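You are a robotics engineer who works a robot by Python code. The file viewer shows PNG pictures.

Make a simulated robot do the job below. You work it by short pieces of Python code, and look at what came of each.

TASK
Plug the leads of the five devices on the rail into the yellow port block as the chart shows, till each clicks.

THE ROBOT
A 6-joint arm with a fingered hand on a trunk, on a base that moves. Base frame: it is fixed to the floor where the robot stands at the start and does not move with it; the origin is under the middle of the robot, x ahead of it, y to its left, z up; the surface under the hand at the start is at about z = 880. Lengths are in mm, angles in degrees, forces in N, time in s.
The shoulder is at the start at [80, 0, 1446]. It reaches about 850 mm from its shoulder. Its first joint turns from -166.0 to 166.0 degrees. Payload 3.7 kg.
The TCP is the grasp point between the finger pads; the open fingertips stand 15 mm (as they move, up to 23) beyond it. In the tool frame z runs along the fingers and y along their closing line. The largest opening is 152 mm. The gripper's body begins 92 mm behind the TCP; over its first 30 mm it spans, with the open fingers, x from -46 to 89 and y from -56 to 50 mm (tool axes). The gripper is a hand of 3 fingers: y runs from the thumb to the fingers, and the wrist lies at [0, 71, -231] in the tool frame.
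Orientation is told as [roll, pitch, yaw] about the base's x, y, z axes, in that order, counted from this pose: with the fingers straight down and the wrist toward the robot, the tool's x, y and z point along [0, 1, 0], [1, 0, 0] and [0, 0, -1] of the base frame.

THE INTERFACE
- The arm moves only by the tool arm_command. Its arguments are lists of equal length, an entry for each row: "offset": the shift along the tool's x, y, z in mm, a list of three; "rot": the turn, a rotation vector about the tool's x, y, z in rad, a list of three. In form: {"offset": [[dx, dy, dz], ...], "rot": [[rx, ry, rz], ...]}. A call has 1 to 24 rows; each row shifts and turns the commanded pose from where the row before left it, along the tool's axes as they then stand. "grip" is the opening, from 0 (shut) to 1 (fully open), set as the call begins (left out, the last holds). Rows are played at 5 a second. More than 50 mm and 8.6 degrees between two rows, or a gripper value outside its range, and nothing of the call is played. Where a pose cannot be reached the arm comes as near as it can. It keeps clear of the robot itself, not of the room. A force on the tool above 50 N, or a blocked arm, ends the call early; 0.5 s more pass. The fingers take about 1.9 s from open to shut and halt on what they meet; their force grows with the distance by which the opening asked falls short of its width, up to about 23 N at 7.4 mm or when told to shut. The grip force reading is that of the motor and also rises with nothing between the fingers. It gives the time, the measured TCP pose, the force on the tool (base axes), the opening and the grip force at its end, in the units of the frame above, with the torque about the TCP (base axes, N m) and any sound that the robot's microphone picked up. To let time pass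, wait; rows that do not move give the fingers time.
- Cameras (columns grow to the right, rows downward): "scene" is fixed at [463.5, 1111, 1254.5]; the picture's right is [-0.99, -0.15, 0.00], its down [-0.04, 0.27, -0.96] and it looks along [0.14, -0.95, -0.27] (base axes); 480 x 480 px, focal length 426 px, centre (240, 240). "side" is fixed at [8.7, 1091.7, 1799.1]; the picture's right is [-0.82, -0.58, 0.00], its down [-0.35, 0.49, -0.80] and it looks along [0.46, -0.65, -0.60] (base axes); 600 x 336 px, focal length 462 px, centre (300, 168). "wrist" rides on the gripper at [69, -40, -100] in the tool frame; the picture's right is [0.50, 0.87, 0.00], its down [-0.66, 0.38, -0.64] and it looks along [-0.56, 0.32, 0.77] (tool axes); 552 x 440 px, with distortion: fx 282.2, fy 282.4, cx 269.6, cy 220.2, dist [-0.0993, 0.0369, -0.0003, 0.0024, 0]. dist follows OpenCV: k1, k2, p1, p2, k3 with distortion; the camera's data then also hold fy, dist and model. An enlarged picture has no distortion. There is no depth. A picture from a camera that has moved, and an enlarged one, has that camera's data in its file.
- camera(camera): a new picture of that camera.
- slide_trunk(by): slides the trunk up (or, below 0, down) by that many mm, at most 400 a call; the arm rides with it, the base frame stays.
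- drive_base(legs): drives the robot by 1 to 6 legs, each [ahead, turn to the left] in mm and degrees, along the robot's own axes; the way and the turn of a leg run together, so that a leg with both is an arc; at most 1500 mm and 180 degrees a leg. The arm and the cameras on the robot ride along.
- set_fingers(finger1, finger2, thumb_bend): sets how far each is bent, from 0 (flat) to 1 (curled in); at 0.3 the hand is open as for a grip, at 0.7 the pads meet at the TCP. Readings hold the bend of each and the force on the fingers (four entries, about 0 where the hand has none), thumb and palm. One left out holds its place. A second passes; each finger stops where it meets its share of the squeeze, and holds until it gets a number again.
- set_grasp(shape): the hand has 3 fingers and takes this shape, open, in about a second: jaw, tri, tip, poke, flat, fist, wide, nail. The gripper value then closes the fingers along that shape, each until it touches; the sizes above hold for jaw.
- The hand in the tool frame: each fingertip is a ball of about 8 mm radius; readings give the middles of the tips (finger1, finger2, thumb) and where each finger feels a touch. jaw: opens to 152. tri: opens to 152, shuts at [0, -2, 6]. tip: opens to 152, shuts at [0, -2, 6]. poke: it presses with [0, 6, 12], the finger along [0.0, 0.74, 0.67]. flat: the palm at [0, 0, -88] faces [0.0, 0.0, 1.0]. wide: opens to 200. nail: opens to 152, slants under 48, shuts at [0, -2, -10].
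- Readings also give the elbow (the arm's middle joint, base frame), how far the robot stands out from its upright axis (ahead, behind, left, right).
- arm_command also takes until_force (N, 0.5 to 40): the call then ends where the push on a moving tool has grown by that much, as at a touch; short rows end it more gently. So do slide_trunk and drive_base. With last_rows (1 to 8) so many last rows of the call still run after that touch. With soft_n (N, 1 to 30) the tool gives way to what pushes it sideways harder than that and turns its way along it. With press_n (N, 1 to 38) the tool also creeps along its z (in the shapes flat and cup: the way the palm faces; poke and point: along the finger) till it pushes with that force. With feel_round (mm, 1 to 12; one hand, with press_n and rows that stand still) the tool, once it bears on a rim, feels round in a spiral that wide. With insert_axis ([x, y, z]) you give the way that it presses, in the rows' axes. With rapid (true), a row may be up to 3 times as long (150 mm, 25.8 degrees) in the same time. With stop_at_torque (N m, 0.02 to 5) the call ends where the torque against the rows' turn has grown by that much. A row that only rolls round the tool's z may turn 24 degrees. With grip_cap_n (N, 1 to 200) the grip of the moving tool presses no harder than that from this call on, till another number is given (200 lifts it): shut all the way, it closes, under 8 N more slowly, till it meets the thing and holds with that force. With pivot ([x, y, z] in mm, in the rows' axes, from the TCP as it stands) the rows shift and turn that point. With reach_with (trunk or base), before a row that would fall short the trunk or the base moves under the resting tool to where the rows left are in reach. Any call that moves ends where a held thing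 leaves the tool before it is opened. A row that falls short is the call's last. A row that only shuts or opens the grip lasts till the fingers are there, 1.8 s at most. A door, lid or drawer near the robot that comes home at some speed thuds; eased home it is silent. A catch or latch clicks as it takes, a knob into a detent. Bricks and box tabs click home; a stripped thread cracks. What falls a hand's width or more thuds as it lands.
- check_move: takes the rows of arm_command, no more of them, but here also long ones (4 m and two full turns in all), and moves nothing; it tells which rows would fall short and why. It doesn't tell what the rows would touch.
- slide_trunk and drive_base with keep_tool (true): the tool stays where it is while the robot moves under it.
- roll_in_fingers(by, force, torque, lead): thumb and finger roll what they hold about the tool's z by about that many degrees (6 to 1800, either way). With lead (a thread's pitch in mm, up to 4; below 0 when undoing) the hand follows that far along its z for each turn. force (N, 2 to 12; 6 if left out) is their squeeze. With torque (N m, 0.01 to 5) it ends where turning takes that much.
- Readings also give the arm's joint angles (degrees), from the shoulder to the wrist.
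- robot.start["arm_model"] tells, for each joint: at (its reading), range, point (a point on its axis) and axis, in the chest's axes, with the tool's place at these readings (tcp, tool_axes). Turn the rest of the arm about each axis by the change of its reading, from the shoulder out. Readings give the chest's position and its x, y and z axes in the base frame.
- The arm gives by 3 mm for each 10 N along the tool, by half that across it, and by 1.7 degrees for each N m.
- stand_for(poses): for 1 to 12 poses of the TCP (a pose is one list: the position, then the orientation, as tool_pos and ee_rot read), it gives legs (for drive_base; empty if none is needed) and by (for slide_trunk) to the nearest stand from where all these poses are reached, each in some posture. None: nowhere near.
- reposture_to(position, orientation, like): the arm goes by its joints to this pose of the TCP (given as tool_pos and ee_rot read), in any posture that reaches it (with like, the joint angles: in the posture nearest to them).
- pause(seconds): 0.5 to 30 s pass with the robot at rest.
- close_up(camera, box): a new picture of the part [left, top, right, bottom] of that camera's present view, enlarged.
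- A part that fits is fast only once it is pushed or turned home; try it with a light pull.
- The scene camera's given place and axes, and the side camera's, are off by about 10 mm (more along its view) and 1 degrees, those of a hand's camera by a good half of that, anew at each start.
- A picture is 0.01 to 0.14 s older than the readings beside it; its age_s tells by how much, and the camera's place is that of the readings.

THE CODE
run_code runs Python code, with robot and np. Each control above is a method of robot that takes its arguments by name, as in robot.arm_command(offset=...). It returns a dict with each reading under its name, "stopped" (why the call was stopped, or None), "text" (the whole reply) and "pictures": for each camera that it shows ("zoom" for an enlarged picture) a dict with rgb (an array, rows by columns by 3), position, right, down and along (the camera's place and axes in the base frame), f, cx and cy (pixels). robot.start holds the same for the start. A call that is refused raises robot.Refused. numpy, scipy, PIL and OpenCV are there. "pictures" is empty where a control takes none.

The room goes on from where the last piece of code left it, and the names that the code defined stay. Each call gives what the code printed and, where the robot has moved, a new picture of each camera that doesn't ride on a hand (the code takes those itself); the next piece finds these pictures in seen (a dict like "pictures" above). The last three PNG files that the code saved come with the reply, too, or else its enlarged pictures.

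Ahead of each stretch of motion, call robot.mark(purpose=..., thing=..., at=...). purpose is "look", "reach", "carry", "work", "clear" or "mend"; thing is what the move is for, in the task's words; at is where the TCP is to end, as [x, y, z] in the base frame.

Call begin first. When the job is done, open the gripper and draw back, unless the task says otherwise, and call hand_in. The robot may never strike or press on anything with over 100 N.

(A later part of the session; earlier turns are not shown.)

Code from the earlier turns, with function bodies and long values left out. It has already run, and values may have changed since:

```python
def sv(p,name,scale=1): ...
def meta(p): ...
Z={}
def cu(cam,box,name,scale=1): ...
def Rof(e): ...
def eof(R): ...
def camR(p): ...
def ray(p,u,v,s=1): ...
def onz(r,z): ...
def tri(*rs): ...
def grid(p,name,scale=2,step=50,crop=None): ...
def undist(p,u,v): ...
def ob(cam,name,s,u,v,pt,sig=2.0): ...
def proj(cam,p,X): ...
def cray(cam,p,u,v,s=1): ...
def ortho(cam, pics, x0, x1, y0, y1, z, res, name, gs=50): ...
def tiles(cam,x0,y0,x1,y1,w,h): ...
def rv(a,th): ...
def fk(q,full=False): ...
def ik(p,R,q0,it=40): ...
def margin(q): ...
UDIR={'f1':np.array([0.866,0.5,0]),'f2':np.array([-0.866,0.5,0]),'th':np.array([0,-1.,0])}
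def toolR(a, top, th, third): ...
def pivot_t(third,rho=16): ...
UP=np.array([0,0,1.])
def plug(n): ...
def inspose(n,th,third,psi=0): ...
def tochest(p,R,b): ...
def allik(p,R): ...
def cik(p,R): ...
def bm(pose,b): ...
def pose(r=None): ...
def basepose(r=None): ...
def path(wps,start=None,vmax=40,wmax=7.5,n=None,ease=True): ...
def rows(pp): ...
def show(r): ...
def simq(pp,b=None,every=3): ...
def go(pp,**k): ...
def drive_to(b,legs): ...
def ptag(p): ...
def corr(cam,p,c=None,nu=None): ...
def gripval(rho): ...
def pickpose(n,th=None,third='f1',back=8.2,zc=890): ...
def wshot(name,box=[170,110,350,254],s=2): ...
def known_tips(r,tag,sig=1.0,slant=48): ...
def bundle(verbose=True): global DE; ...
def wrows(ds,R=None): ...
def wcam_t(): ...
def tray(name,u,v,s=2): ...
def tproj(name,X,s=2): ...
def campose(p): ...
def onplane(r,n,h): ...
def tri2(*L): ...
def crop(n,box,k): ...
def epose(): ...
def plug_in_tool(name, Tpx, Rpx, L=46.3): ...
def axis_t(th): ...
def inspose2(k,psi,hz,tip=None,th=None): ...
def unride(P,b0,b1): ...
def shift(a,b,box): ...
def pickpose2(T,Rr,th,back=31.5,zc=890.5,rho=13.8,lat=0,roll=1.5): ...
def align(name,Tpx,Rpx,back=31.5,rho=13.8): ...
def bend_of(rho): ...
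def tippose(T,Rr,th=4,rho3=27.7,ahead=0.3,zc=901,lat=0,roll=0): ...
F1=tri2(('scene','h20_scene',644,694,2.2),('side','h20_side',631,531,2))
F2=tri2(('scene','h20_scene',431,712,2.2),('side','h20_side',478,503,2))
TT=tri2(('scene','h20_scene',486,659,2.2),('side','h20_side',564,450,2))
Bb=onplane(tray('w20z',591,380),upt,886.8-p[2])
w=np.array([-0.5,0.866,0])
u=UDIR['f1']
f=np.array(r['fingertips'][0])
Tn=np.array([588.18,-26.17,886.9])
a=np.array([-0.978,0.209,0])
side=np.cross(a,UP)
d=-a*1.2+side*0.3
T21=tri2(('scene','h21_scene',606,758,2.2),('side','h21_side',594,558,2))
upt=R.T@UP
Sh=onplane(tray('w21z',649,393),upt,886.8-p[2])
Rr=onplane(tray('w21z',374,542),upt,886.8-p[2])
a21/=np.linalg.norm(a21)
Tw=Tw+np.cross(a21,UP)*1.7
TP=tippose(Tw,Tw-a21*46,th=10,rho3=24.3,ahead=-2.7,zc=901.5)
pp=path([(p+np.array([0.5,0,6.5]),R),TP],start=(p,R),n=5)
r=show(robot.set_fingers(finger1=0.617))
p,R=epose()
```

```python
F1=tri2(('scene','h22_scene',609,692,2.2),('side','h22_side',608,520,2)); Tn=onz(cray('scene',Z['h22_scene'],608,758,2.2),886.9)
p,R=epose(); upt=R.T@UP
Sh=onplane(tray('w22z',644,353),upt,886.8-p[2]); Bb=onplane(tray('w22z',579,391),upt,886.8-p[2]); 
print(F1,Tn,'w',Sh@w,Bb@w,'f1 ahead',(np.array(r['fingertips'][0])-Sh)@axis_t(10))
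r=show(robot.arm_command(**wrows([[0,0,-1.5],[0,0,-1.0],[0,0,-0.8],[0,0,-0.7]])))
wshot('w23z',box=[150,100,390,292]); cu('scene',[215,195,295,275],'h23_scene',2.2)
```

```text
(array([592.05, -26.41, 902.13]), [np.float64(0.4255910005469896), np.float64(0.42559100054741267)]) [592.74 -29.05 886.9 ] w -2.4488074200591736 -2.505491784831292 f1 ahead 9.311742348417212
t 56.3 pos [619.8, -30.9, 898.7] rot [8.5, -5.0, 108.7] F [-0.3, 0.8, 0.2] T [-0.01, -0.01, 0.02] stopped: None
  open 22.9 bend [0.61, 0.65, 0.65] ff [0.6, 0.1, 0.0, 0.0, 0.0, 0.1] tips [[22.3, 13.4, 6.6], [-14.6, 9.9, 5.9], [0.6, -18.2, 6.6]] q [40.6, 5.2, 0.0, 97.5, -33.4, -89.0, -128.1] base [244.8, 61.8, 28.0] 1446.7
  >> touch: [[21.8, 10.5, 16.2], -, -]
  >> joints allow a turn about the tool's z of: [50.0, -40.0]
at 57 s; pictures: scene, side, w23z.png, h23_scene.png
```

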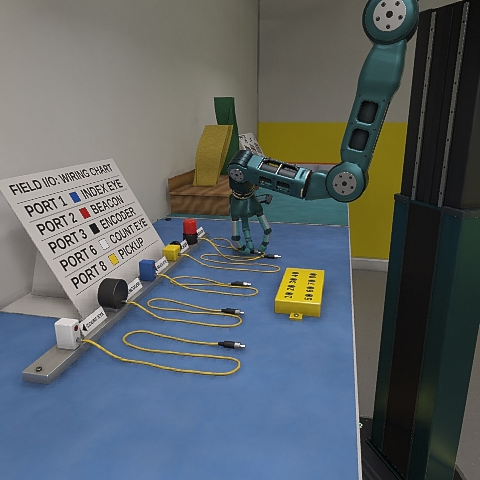

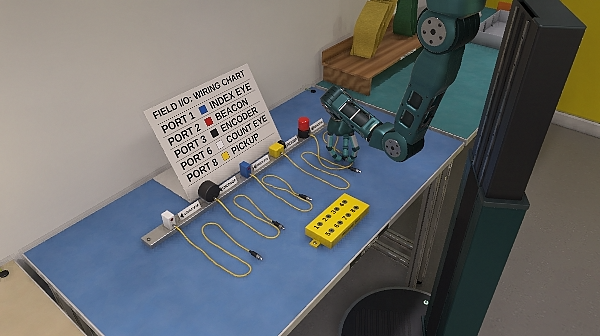

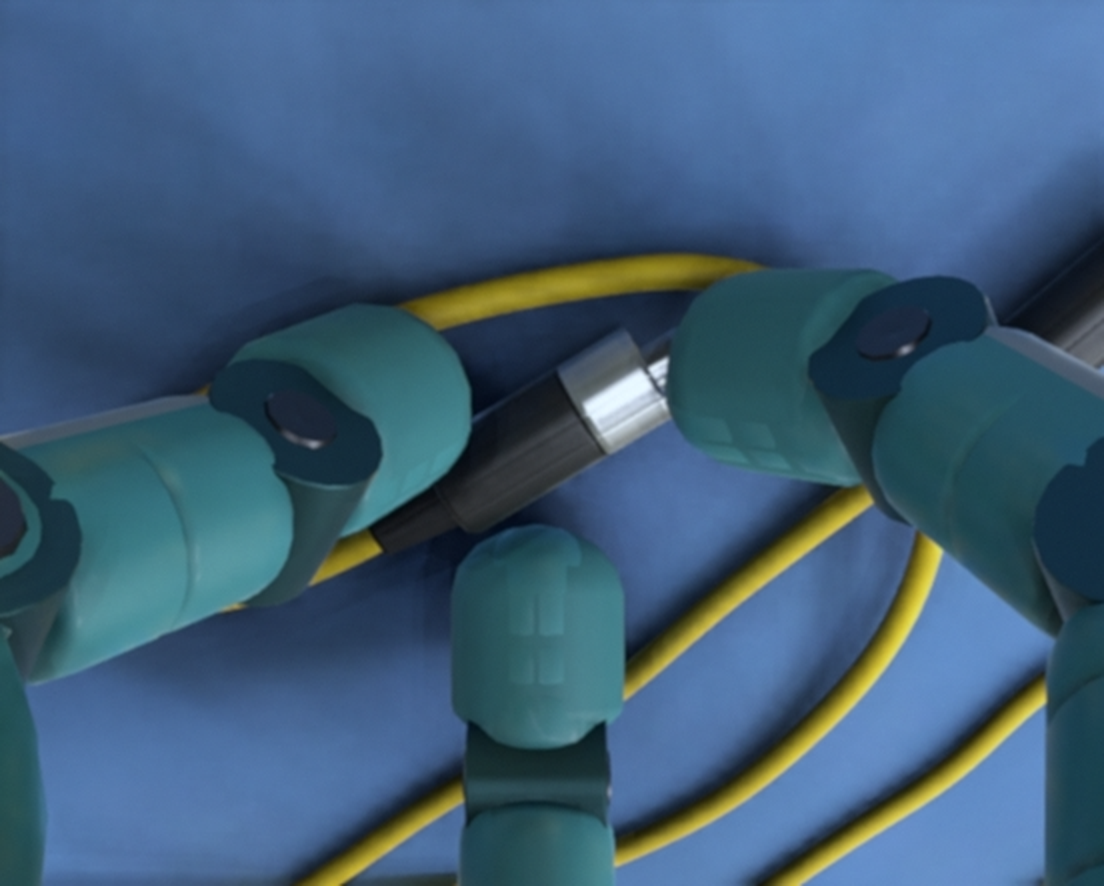

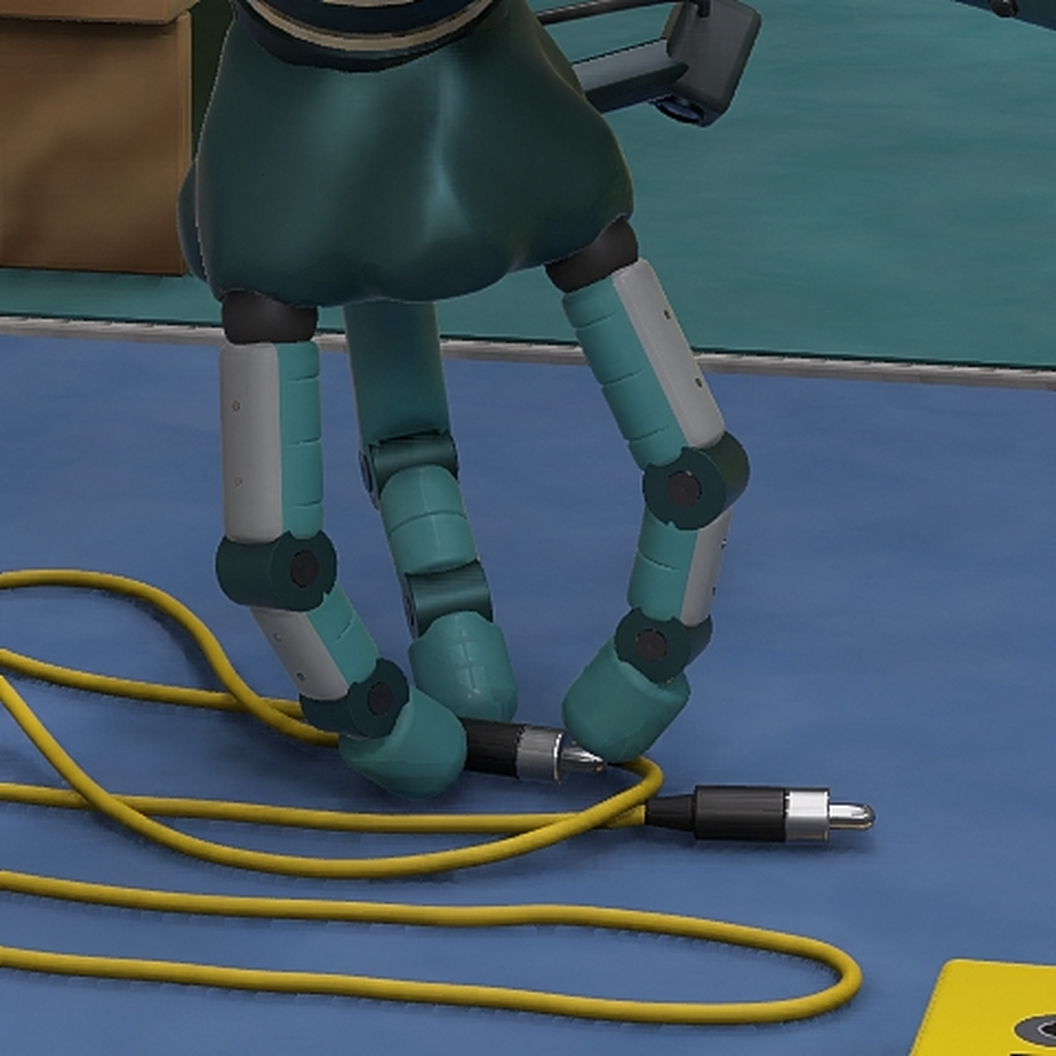

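```python
r=show(robot.arm_command(**wrows([[-0.4,-0.3,-0.8],[-0.4,-0.3,-0.7]])))
wshot('w24z',box=[150,100,390,292]); cu('scene',[215,195,295,275],'h24_scene',2.2)
```

```text
t 57.2 pos [618.8, -31.3, 898.7] rot [8.4, -4.9, 108.7] F [0.2, 0.6, 1.8] T [-0.02, -0.03, 0.04] stopped: None
  open 22.9 bend [0.61, 0.65, 0.65] ff [0.6, 0.0, 0.0, 0.0, 0.0, 0.0] tips [[22.3, 13.4, 6.6], [-14.6, 9.9, 5.9], [0.6, -18.2, 6.6]] q [40.6, 5.0, 0.0, 97.6, -33.4, -88.8, -128.1] base [244.8, 61.8, 28.0] 1446.7
  >> touch: [[21.0, 11.0, 14.8], -, -]
  >> joints allow a turn about the tool's z of: [50.0, -40.0]
at 57 s; pictures: scene, side, w24z.png, h24_scene.png
```

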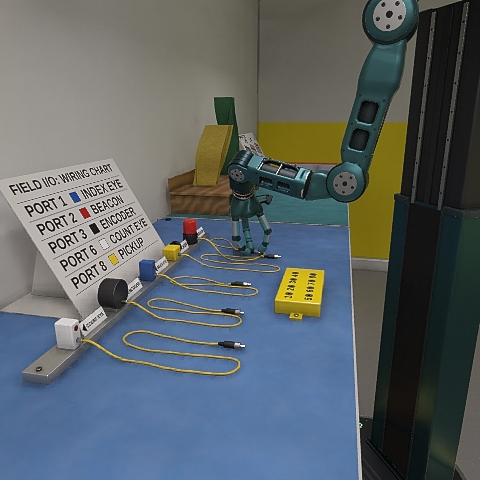

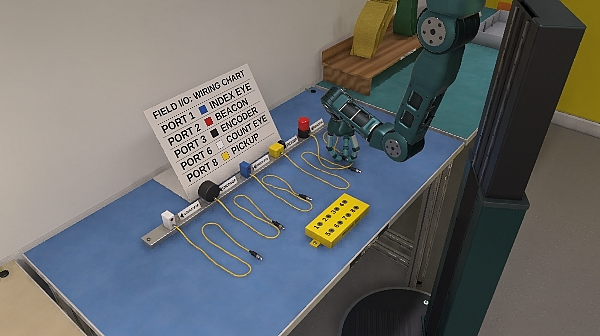

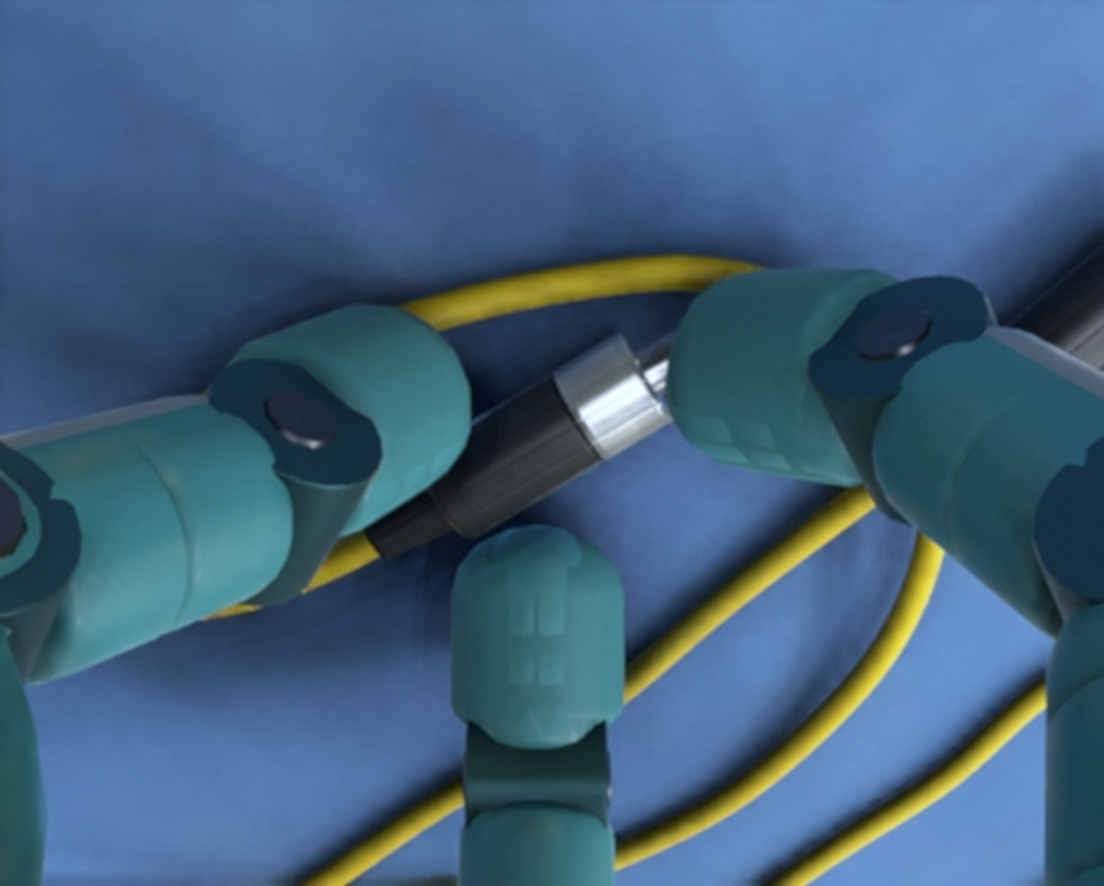

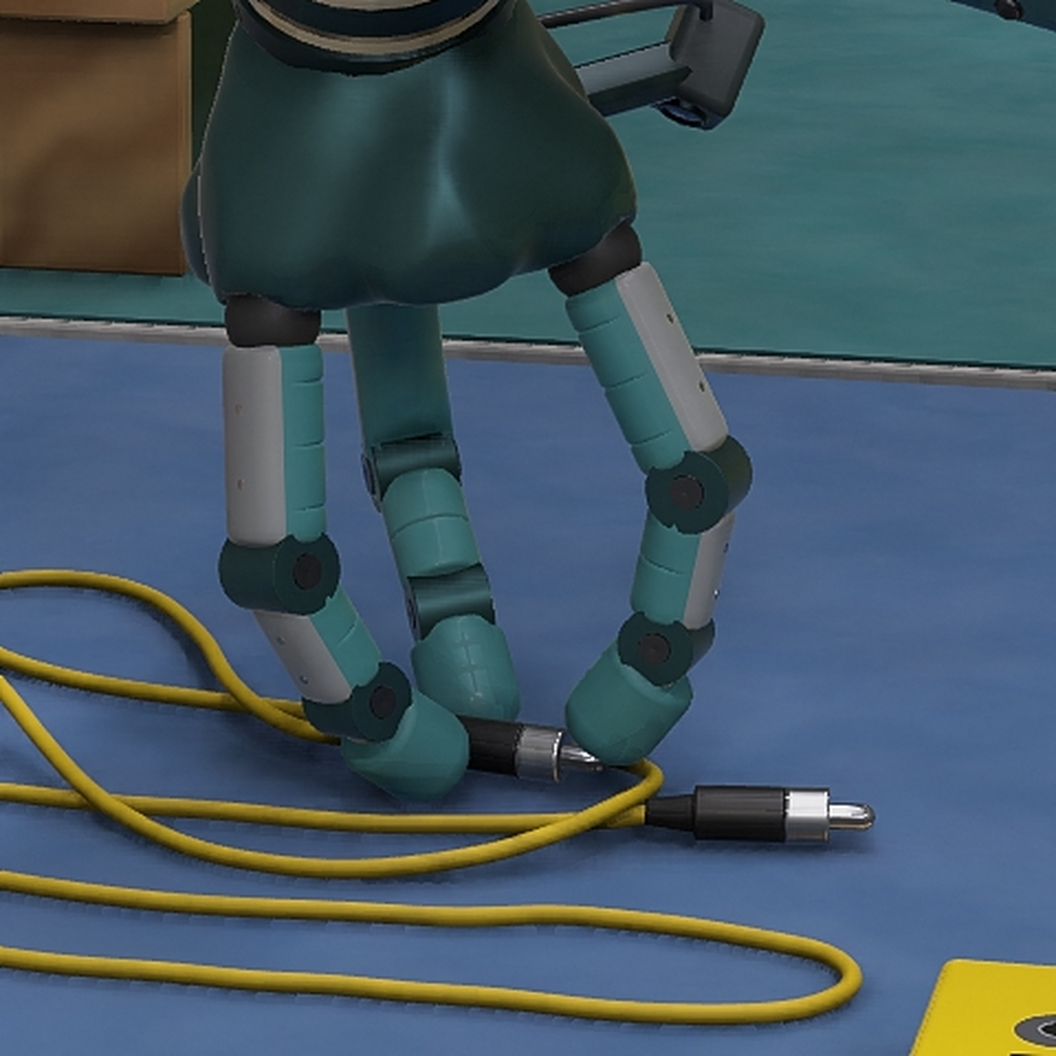

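```python
def rockpath(dth,dw,n,piv_t,start=None):
    # turn by dth (deg, + = more lean toward the lead) about the pinch line through piv_t, and shift by dw (world)
    p,R=start or pose(); c=p+R@piv_t; axw=R@np.array([-0.5,0.866,0]); out=[(p,R)]
    test=rv(axw,0.01)@(R@UDIR['f1']); sg=1 if test[2]>(R@UDIR['f1'])[2] else -1
    ts=np.linspace(0,1,n+1)[1:]
    for t in ts:
        Q=rv(axw/np.linalg.norm(axw),np.radians(sg*dth*t)); out.append((c+np.array(dw)*t+Q@(p-c),Q@R))
    return out
pp=rockpath(-3,[0.5,-0.1,-0.6],3,pivot_t('f1',17.5))
r=go(pp)
wshot('w25z',box=[150,100,390,292]); cu('scene',[215,195,295,275],'h25_scene',2.2)
p,R=epose(); print(p,[p+R@np.array(f) for f in r['fingertips']])
```

```text
t 58.4 pos [618.6, -32.8, 898.3] rot [5.8, -3.1, 109.1] F [-0.4, 0.9, 2.0] T [-0.02, 0.02, 0.02] stopped: None
  open 22.9 bend [0.61, 0.65, 0.65] ff [0.7, 0.0, 0.0, 0.1, 0.1, 0.0] tips [[22.3, 13.4, 6.6], [-14.6, 9.9, 5.9], [-0.4, -16.9, 5.9]] q [40.6, 2.8, 0.0, 100.1, -33.6, -86.3, -126.6] base [244.8, 61.8, 28.0] 1446.7
  >> touch: [[20.8, 10.8, 14.5], -, -]
  >> joints allow a turn about the tool's z of: [50.0, -40.0]
[618.79 -31.85 898.39] [array([592.74, -26.45, 894.8 ]), array([628.59, -17.57, 891.61]), array([624.02, -47.55, 891.57])]
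at 59 s; pictures: scene, side, w25z.png, h25_scene.png
```

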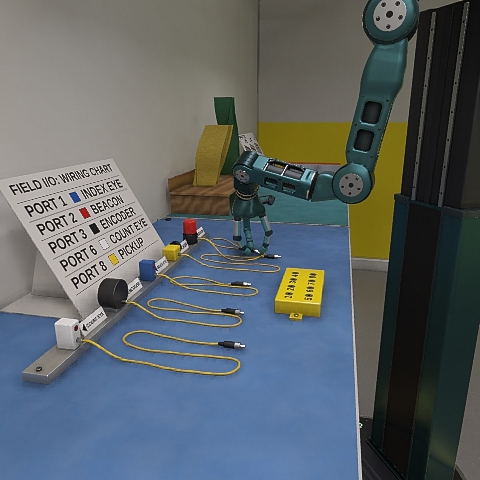

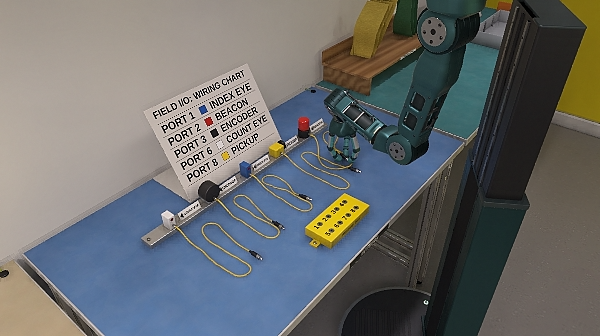

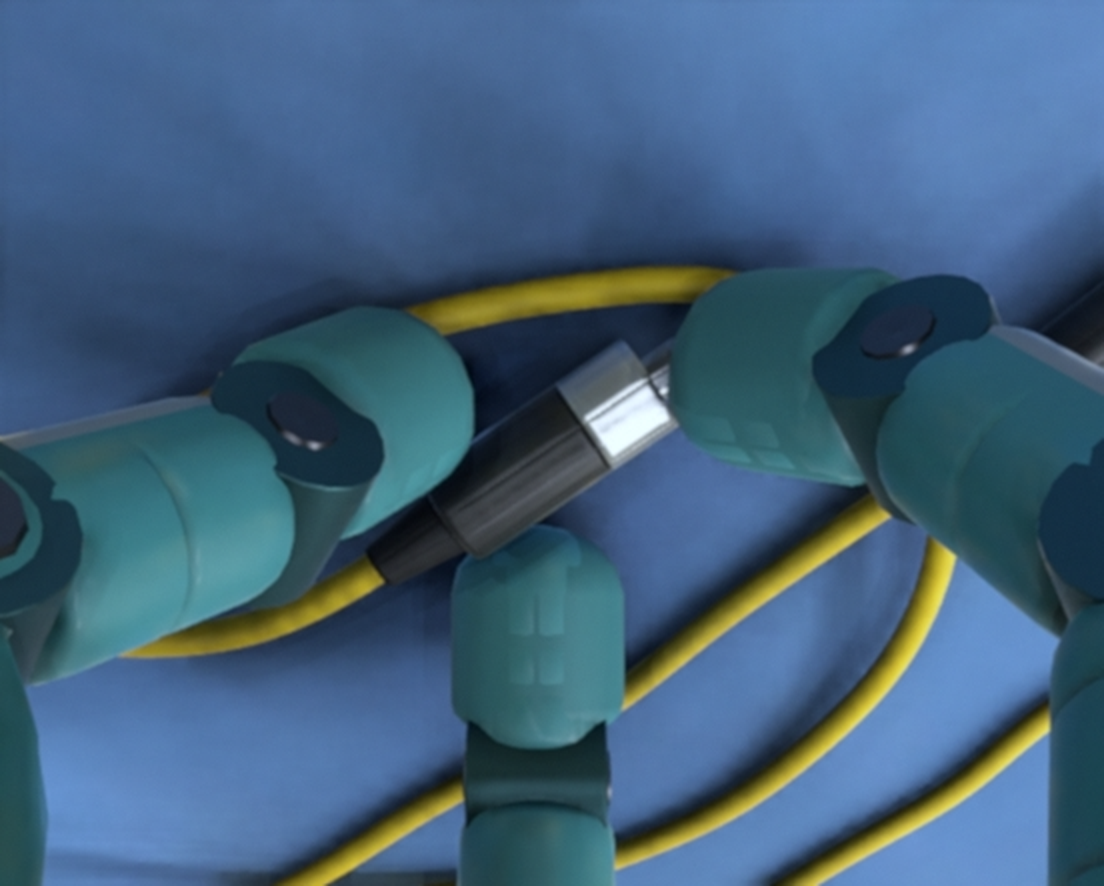

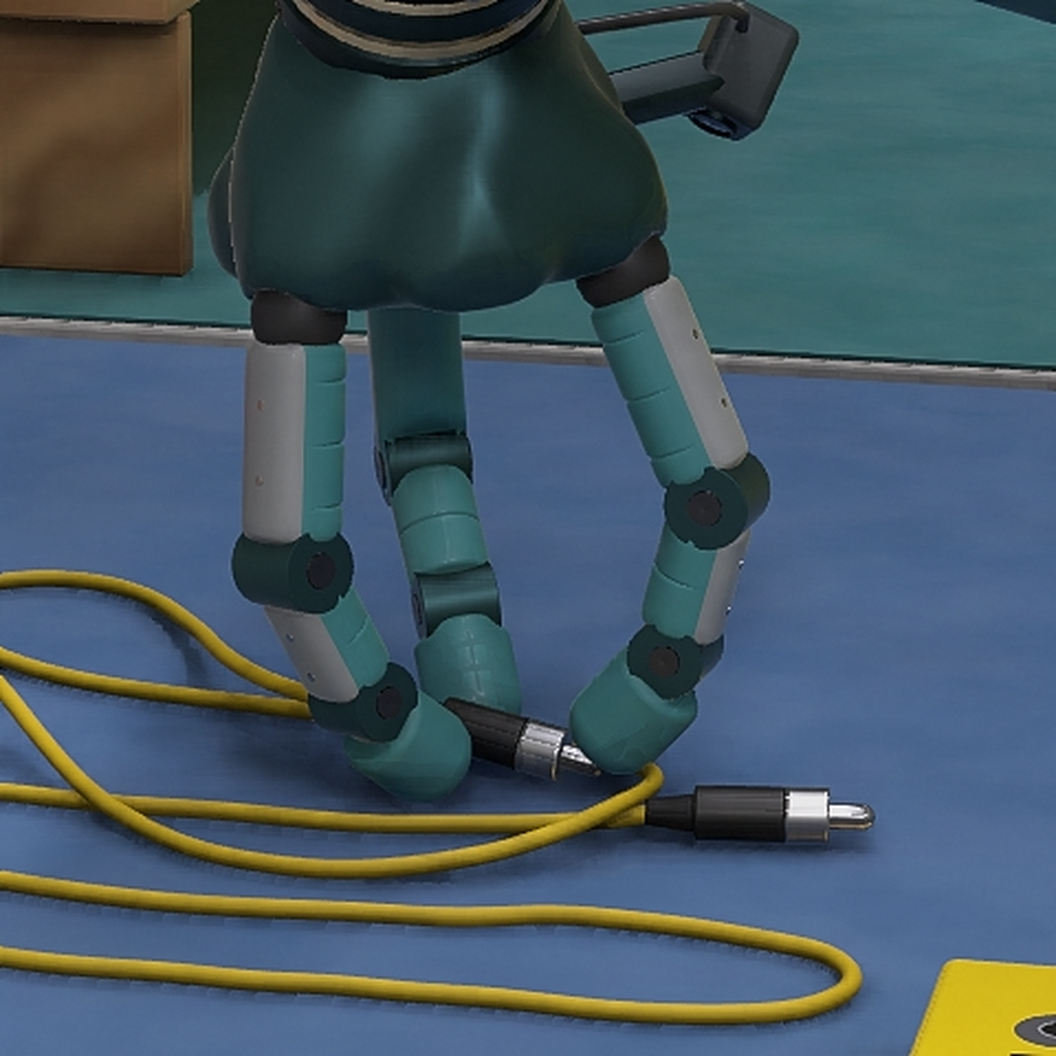

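```python
pp=rockpath(-1.3,[0.9,-0.2,-0.8],3,pivot_t('f1',17.5))
r=go(pp)
wshot('w26z',box=[150,100,390,292]); cu('scene',[215,195,295,275],'h26_scene',2.2); cu('side',[300,115,400,171],'h26_side',2)
p,R=epose(); print(p,[p+R@np.array(f) for f in r['fingertips']])
```

```text
t 61.1 pos [620.1, -32.2, 896.5] rot [4.8, -2.7, 108.9] F [-2.3, -0.6, 5.3] T [-0.09, 0.03, -0.08] stopped: None
  open 19.7 bend [0.62, 0.65, 0.65] ff [0.3, 0.1, 0.0, 0.0, 0.0, 0.0] tips [[19.0, 11.9, 5.1], [-14.6, 9.9, 5.9], [0.1, -16.0, 6.3]] q [40.9, 2.3, 0.0, 100.5, -33.4, -85.3, -126.0] base [244.8, 61.8, 28.0] 1446.4
  >> touch: [[16.2, 10.7, 11.0], -, -]
  >> joints allow a turn about the tool's z of: [50.0, -40.0]
[619.78 -32.26 897.74] [array([597.56, -27.12, 894.81]), array([629.77, -18.03, 891.13]), array([624.27, -47.29, 890.72])]
at 61 s; pictures: scene, side, w26z.png, h26_scene.png, h26_side.png
```

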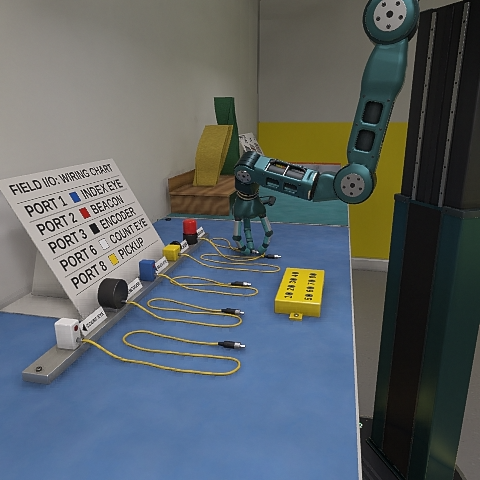

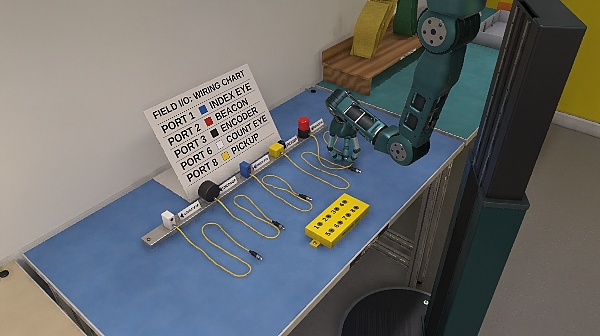

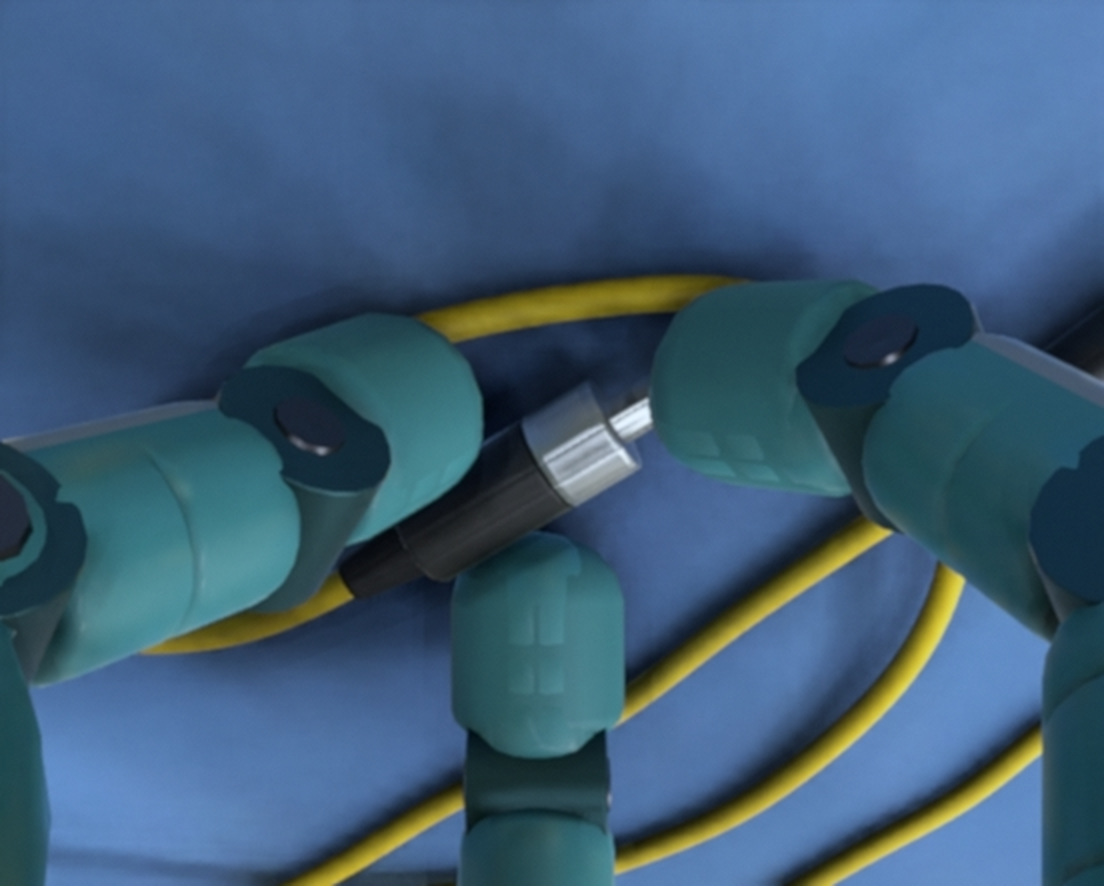

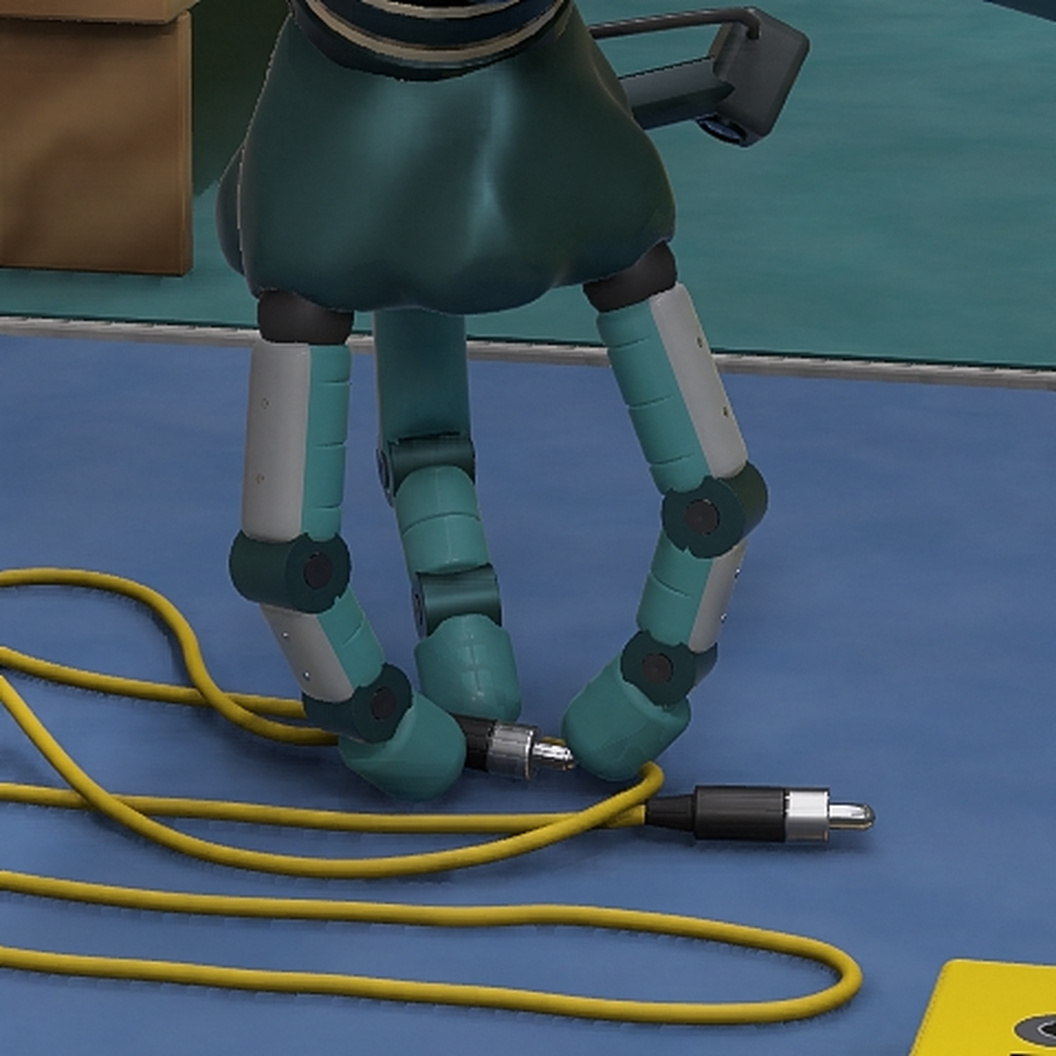

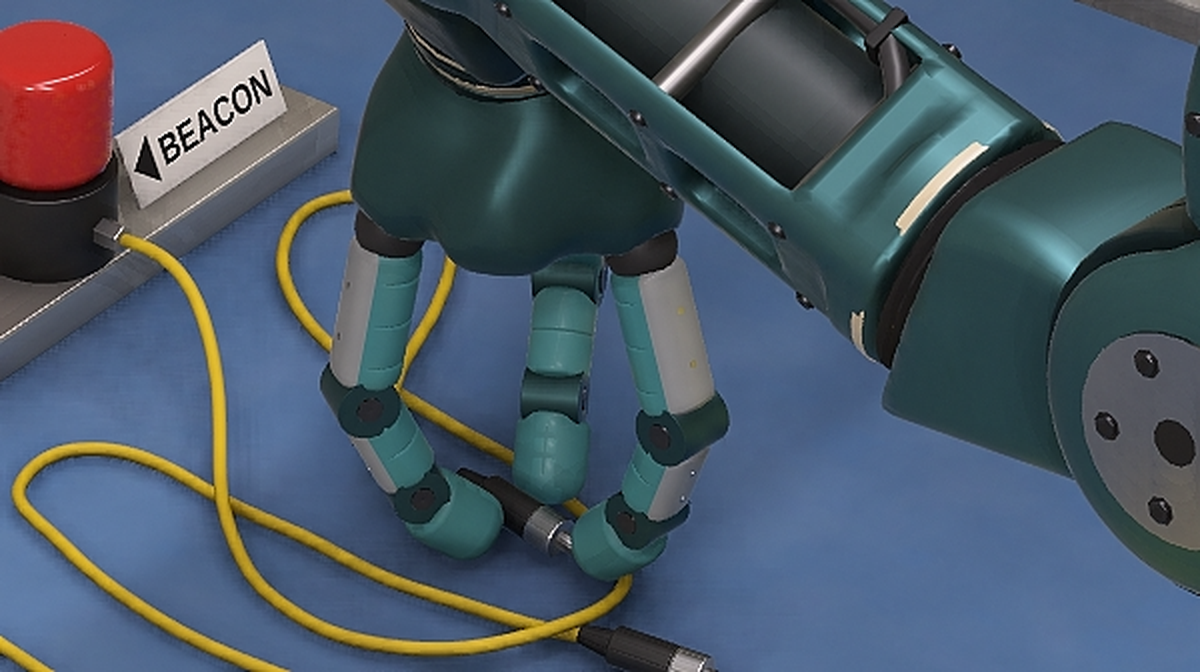

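```python
p,R=epose(); robot.mark(purpose='mend',thing="beacon's plug",at=[float(v) for v in p+np.array([3,0,24])])
r=show(robot.arm_command(**wrows([[0,0,4],[1,0,8],[1,0,8],[1,0,4]])))
r=show(robot.set_grasp(shape='nail'))
r=show(robot.arm_command(**wrows([[0,0,0]]),grip=22/152))
wshot('w27z',box=[150,100,390,292]); cu('scene',[215,195,295,275],'h27_scene',2.2); cu('side',[300,115,400,171],'h27_side',2)
```

```text
t 62.4 pos [621.0, -32.1, 898.1] rot [4.5, -2.8, 109.1] F [-0.1, 0.1, 0.3] T [0.01, 0.01, -0.02] stopped: stopped in row 3: the held thing left the tool; the commanded pose is now the measured one
  open 22.5 bend [0.61, 0.65, 0.65] ff [0.0, 0.0, 0.1, 0.1, 0.0, 0.0] tips [[21.7, 13.1, 5.9], [-14.6, 9.9, 5.9], [0.9, -17.6, 6.9]] q [40.9, 2.4, 0.0, 100.8, -33.2, -85.5, -126.2] base [244.9, 61.8, 28.0] 1446.5
  >> joints allow a turn about the tool's z of: [50.0, -40.0]
  >> stopped in row 3: the held thing left the tool; the commanded pose is now the measured one
t 63.3 pos [620.6, -33.6, 899.9] rot [4.5, -3.0, 109.1] F [-1.4, 0.6, 1.4] T [0.06, -0.05, -0.01] stopped: None
  open 139.1 bend [0.32, 0.33, 0.33] ff [0.0, 0.7, 0.0, 0.0, 0.1, 0.1] tips [[69.7, 39.9, 7.5], [-68.0, 38.7, 8.0], [0.5, -79.3, 7.7]] q [41.1, 2.3, 0.0, 101.0, -33.0, -85.5, -126.3] base [244.8, 61.8, 28.0] 1445.6
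  >> touch: [-, [-76.4, 38.4, 14.6], -]
t 64.0 pos [621.6, -32.6, 899.6] rot [4.6, -2.6, 109.0] F [0.2, 0.5, 0.6] T [-0.01, -0.02, 0.02] stopped: None
  open 125.2 bend [0.4, 0.39, 0.36] ff [0.1, 0.6, 0.0, 0.0, 0.4, 0.0] tips [[56.8, 33.3, 6.5], [-57.4, 33.5, 5.7], [0.9, -67.0, 5.6]] q [40.8, 2.4, 0.0, 100.9, -33.3, -85.5, -126.1] base [244.8, 61.8, 28.0] 1445.1
  >> mean force: [-0.38, -0.68, 0.37]
  >> touch: [-, [-64.3, 30.0, 15.5], [-4.6, -72.1, 14.8]]
  >> joints allow a turn about the tool's z of: [50.0, -40.0]
at 65 s; pictures: scene, side, w27z.png, h27_scene.png, h27_side.png
```

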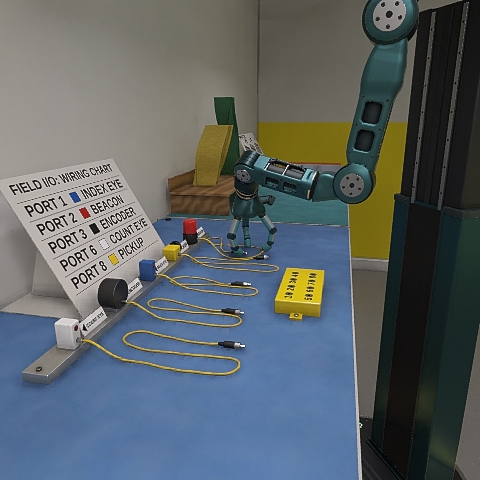

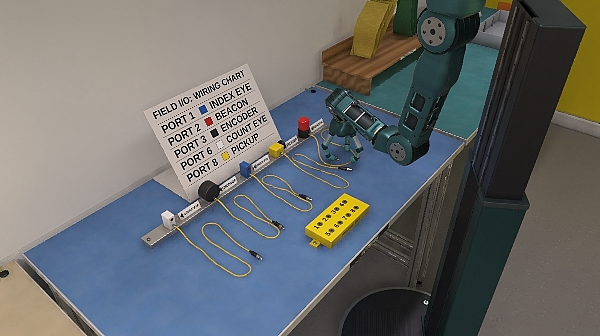

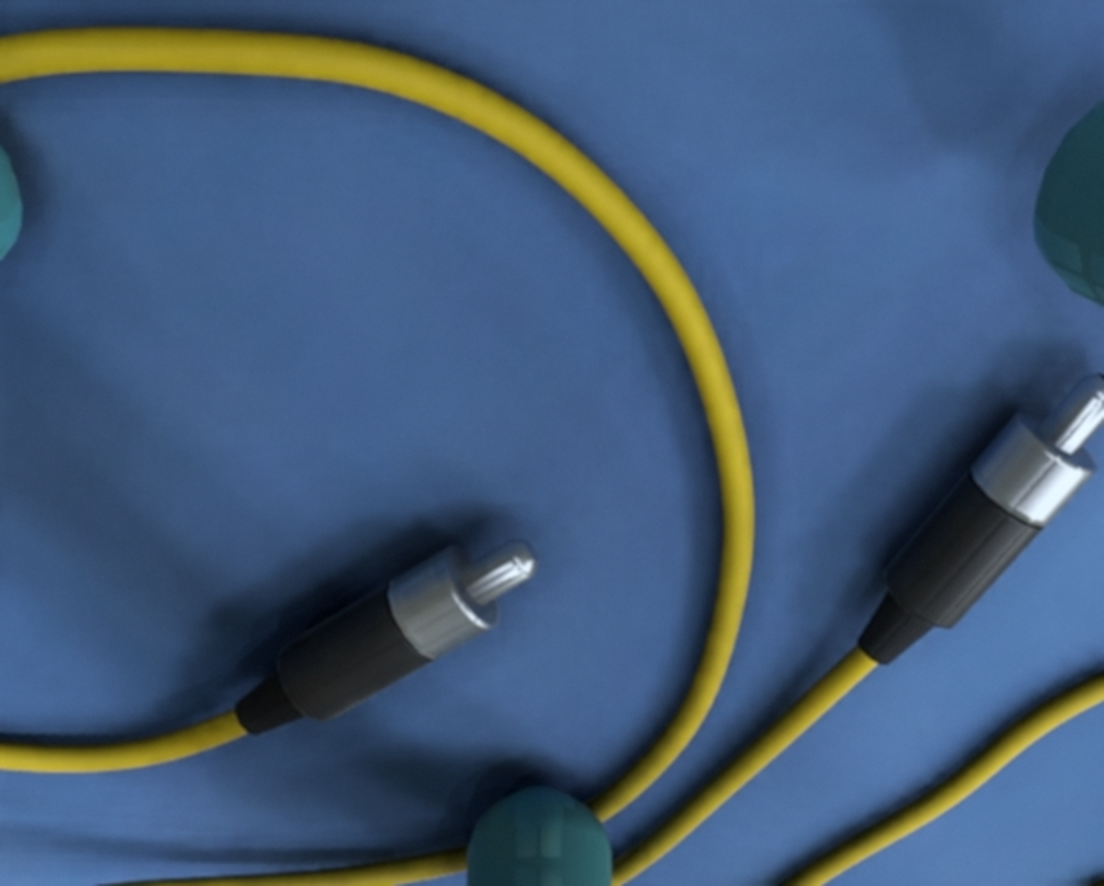

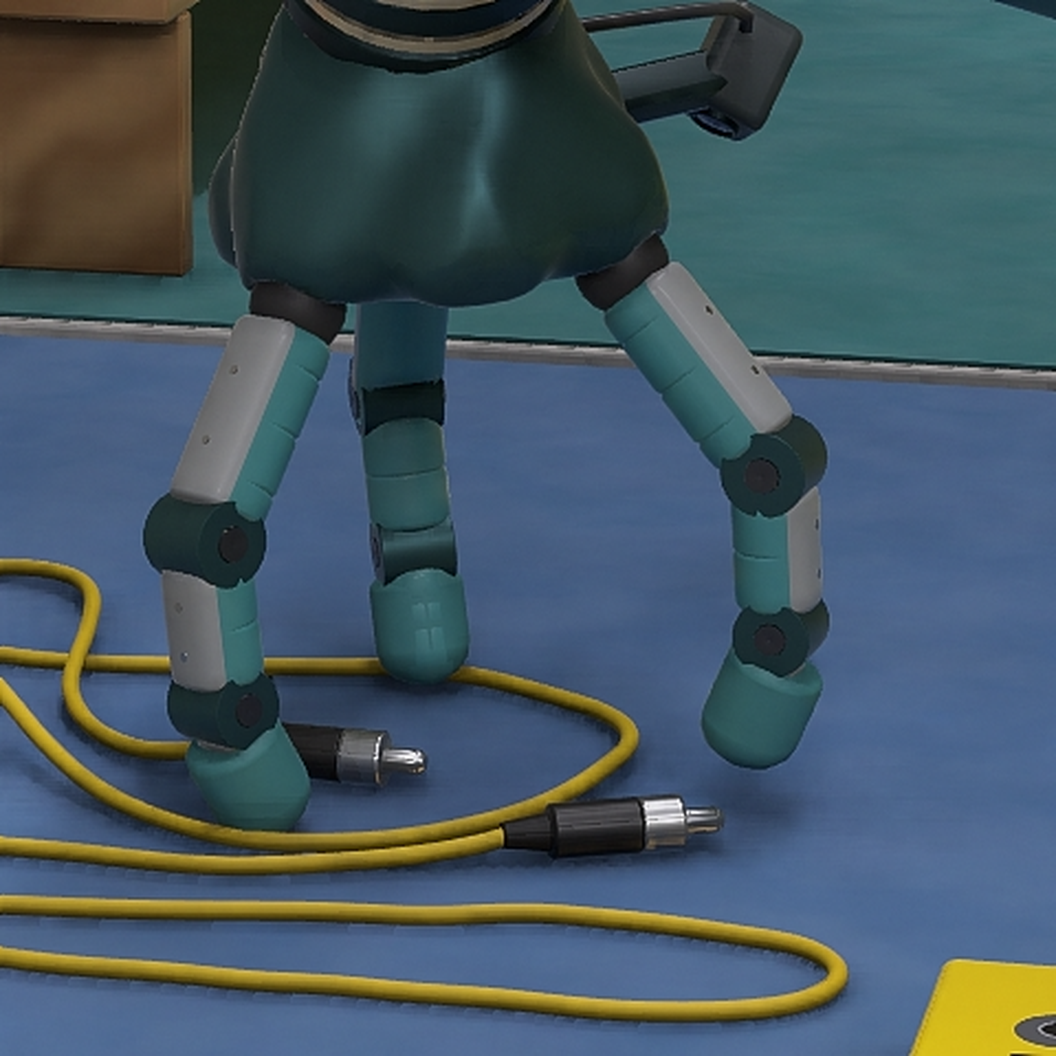

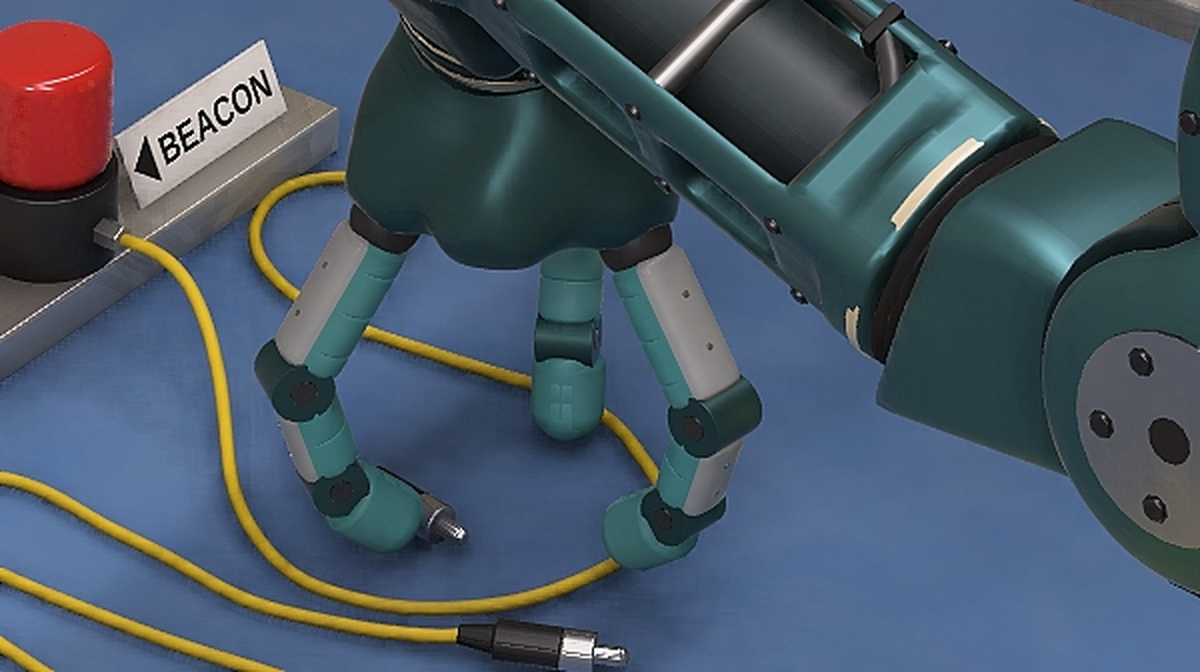

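```python
p,R=epose(); robot.mark(purpose='mend',thing="beacon's plug",at=[float(v) for v in p+np.array([25,4,26])])
r=show(robot.arm_command(**wrows([[0,0,7],[2,0,10],[8,1,6],[9,2,3],[6,1,0],[0,0,0],[0,0,0]])))
if not r['stopped'] and abs(r['opening']-22)>4: r=show(robot.arm_command(**wrows([[0,0,0]]),grip=22/152))
wshot('w28z',box=[150,100,390,292]); cu('scene',[205,195,285,275],'h28_scene',2.2); cu('side',[290,115,390,171],'h28_side',2)
```

```text
t 67.0 pos [645.5, -27.2, 923.7] rot [4.7, -2.7, 109.0] F [-1.3, 1.2, 0.9] T [-0.01, 0.0, -0.01] stopped: None
  open 21.4 bend [0.71, 0.7, 0.56] ff [0.0, 0.0, 0.1, 0.1, 0.0, 0.1] tips [[15.7, 8.6, -10.2], [-16.5, 9.5, -10.1], [0.2, -19.2, -10.2]] q [39.2, 6.9, 0.0, 100.8, -33.6, -90.3, -127.4] base [244.8, 61.8, 28.0] 1446.4
  >> mean force: [-0.05, -0.3, 0.11]
  >> joints allow a turn about the tool's z of: [40.0, -40.0]
at 67 s; pictures: scene, side, w28z.png, h28_scene.png, h28_side.png
```

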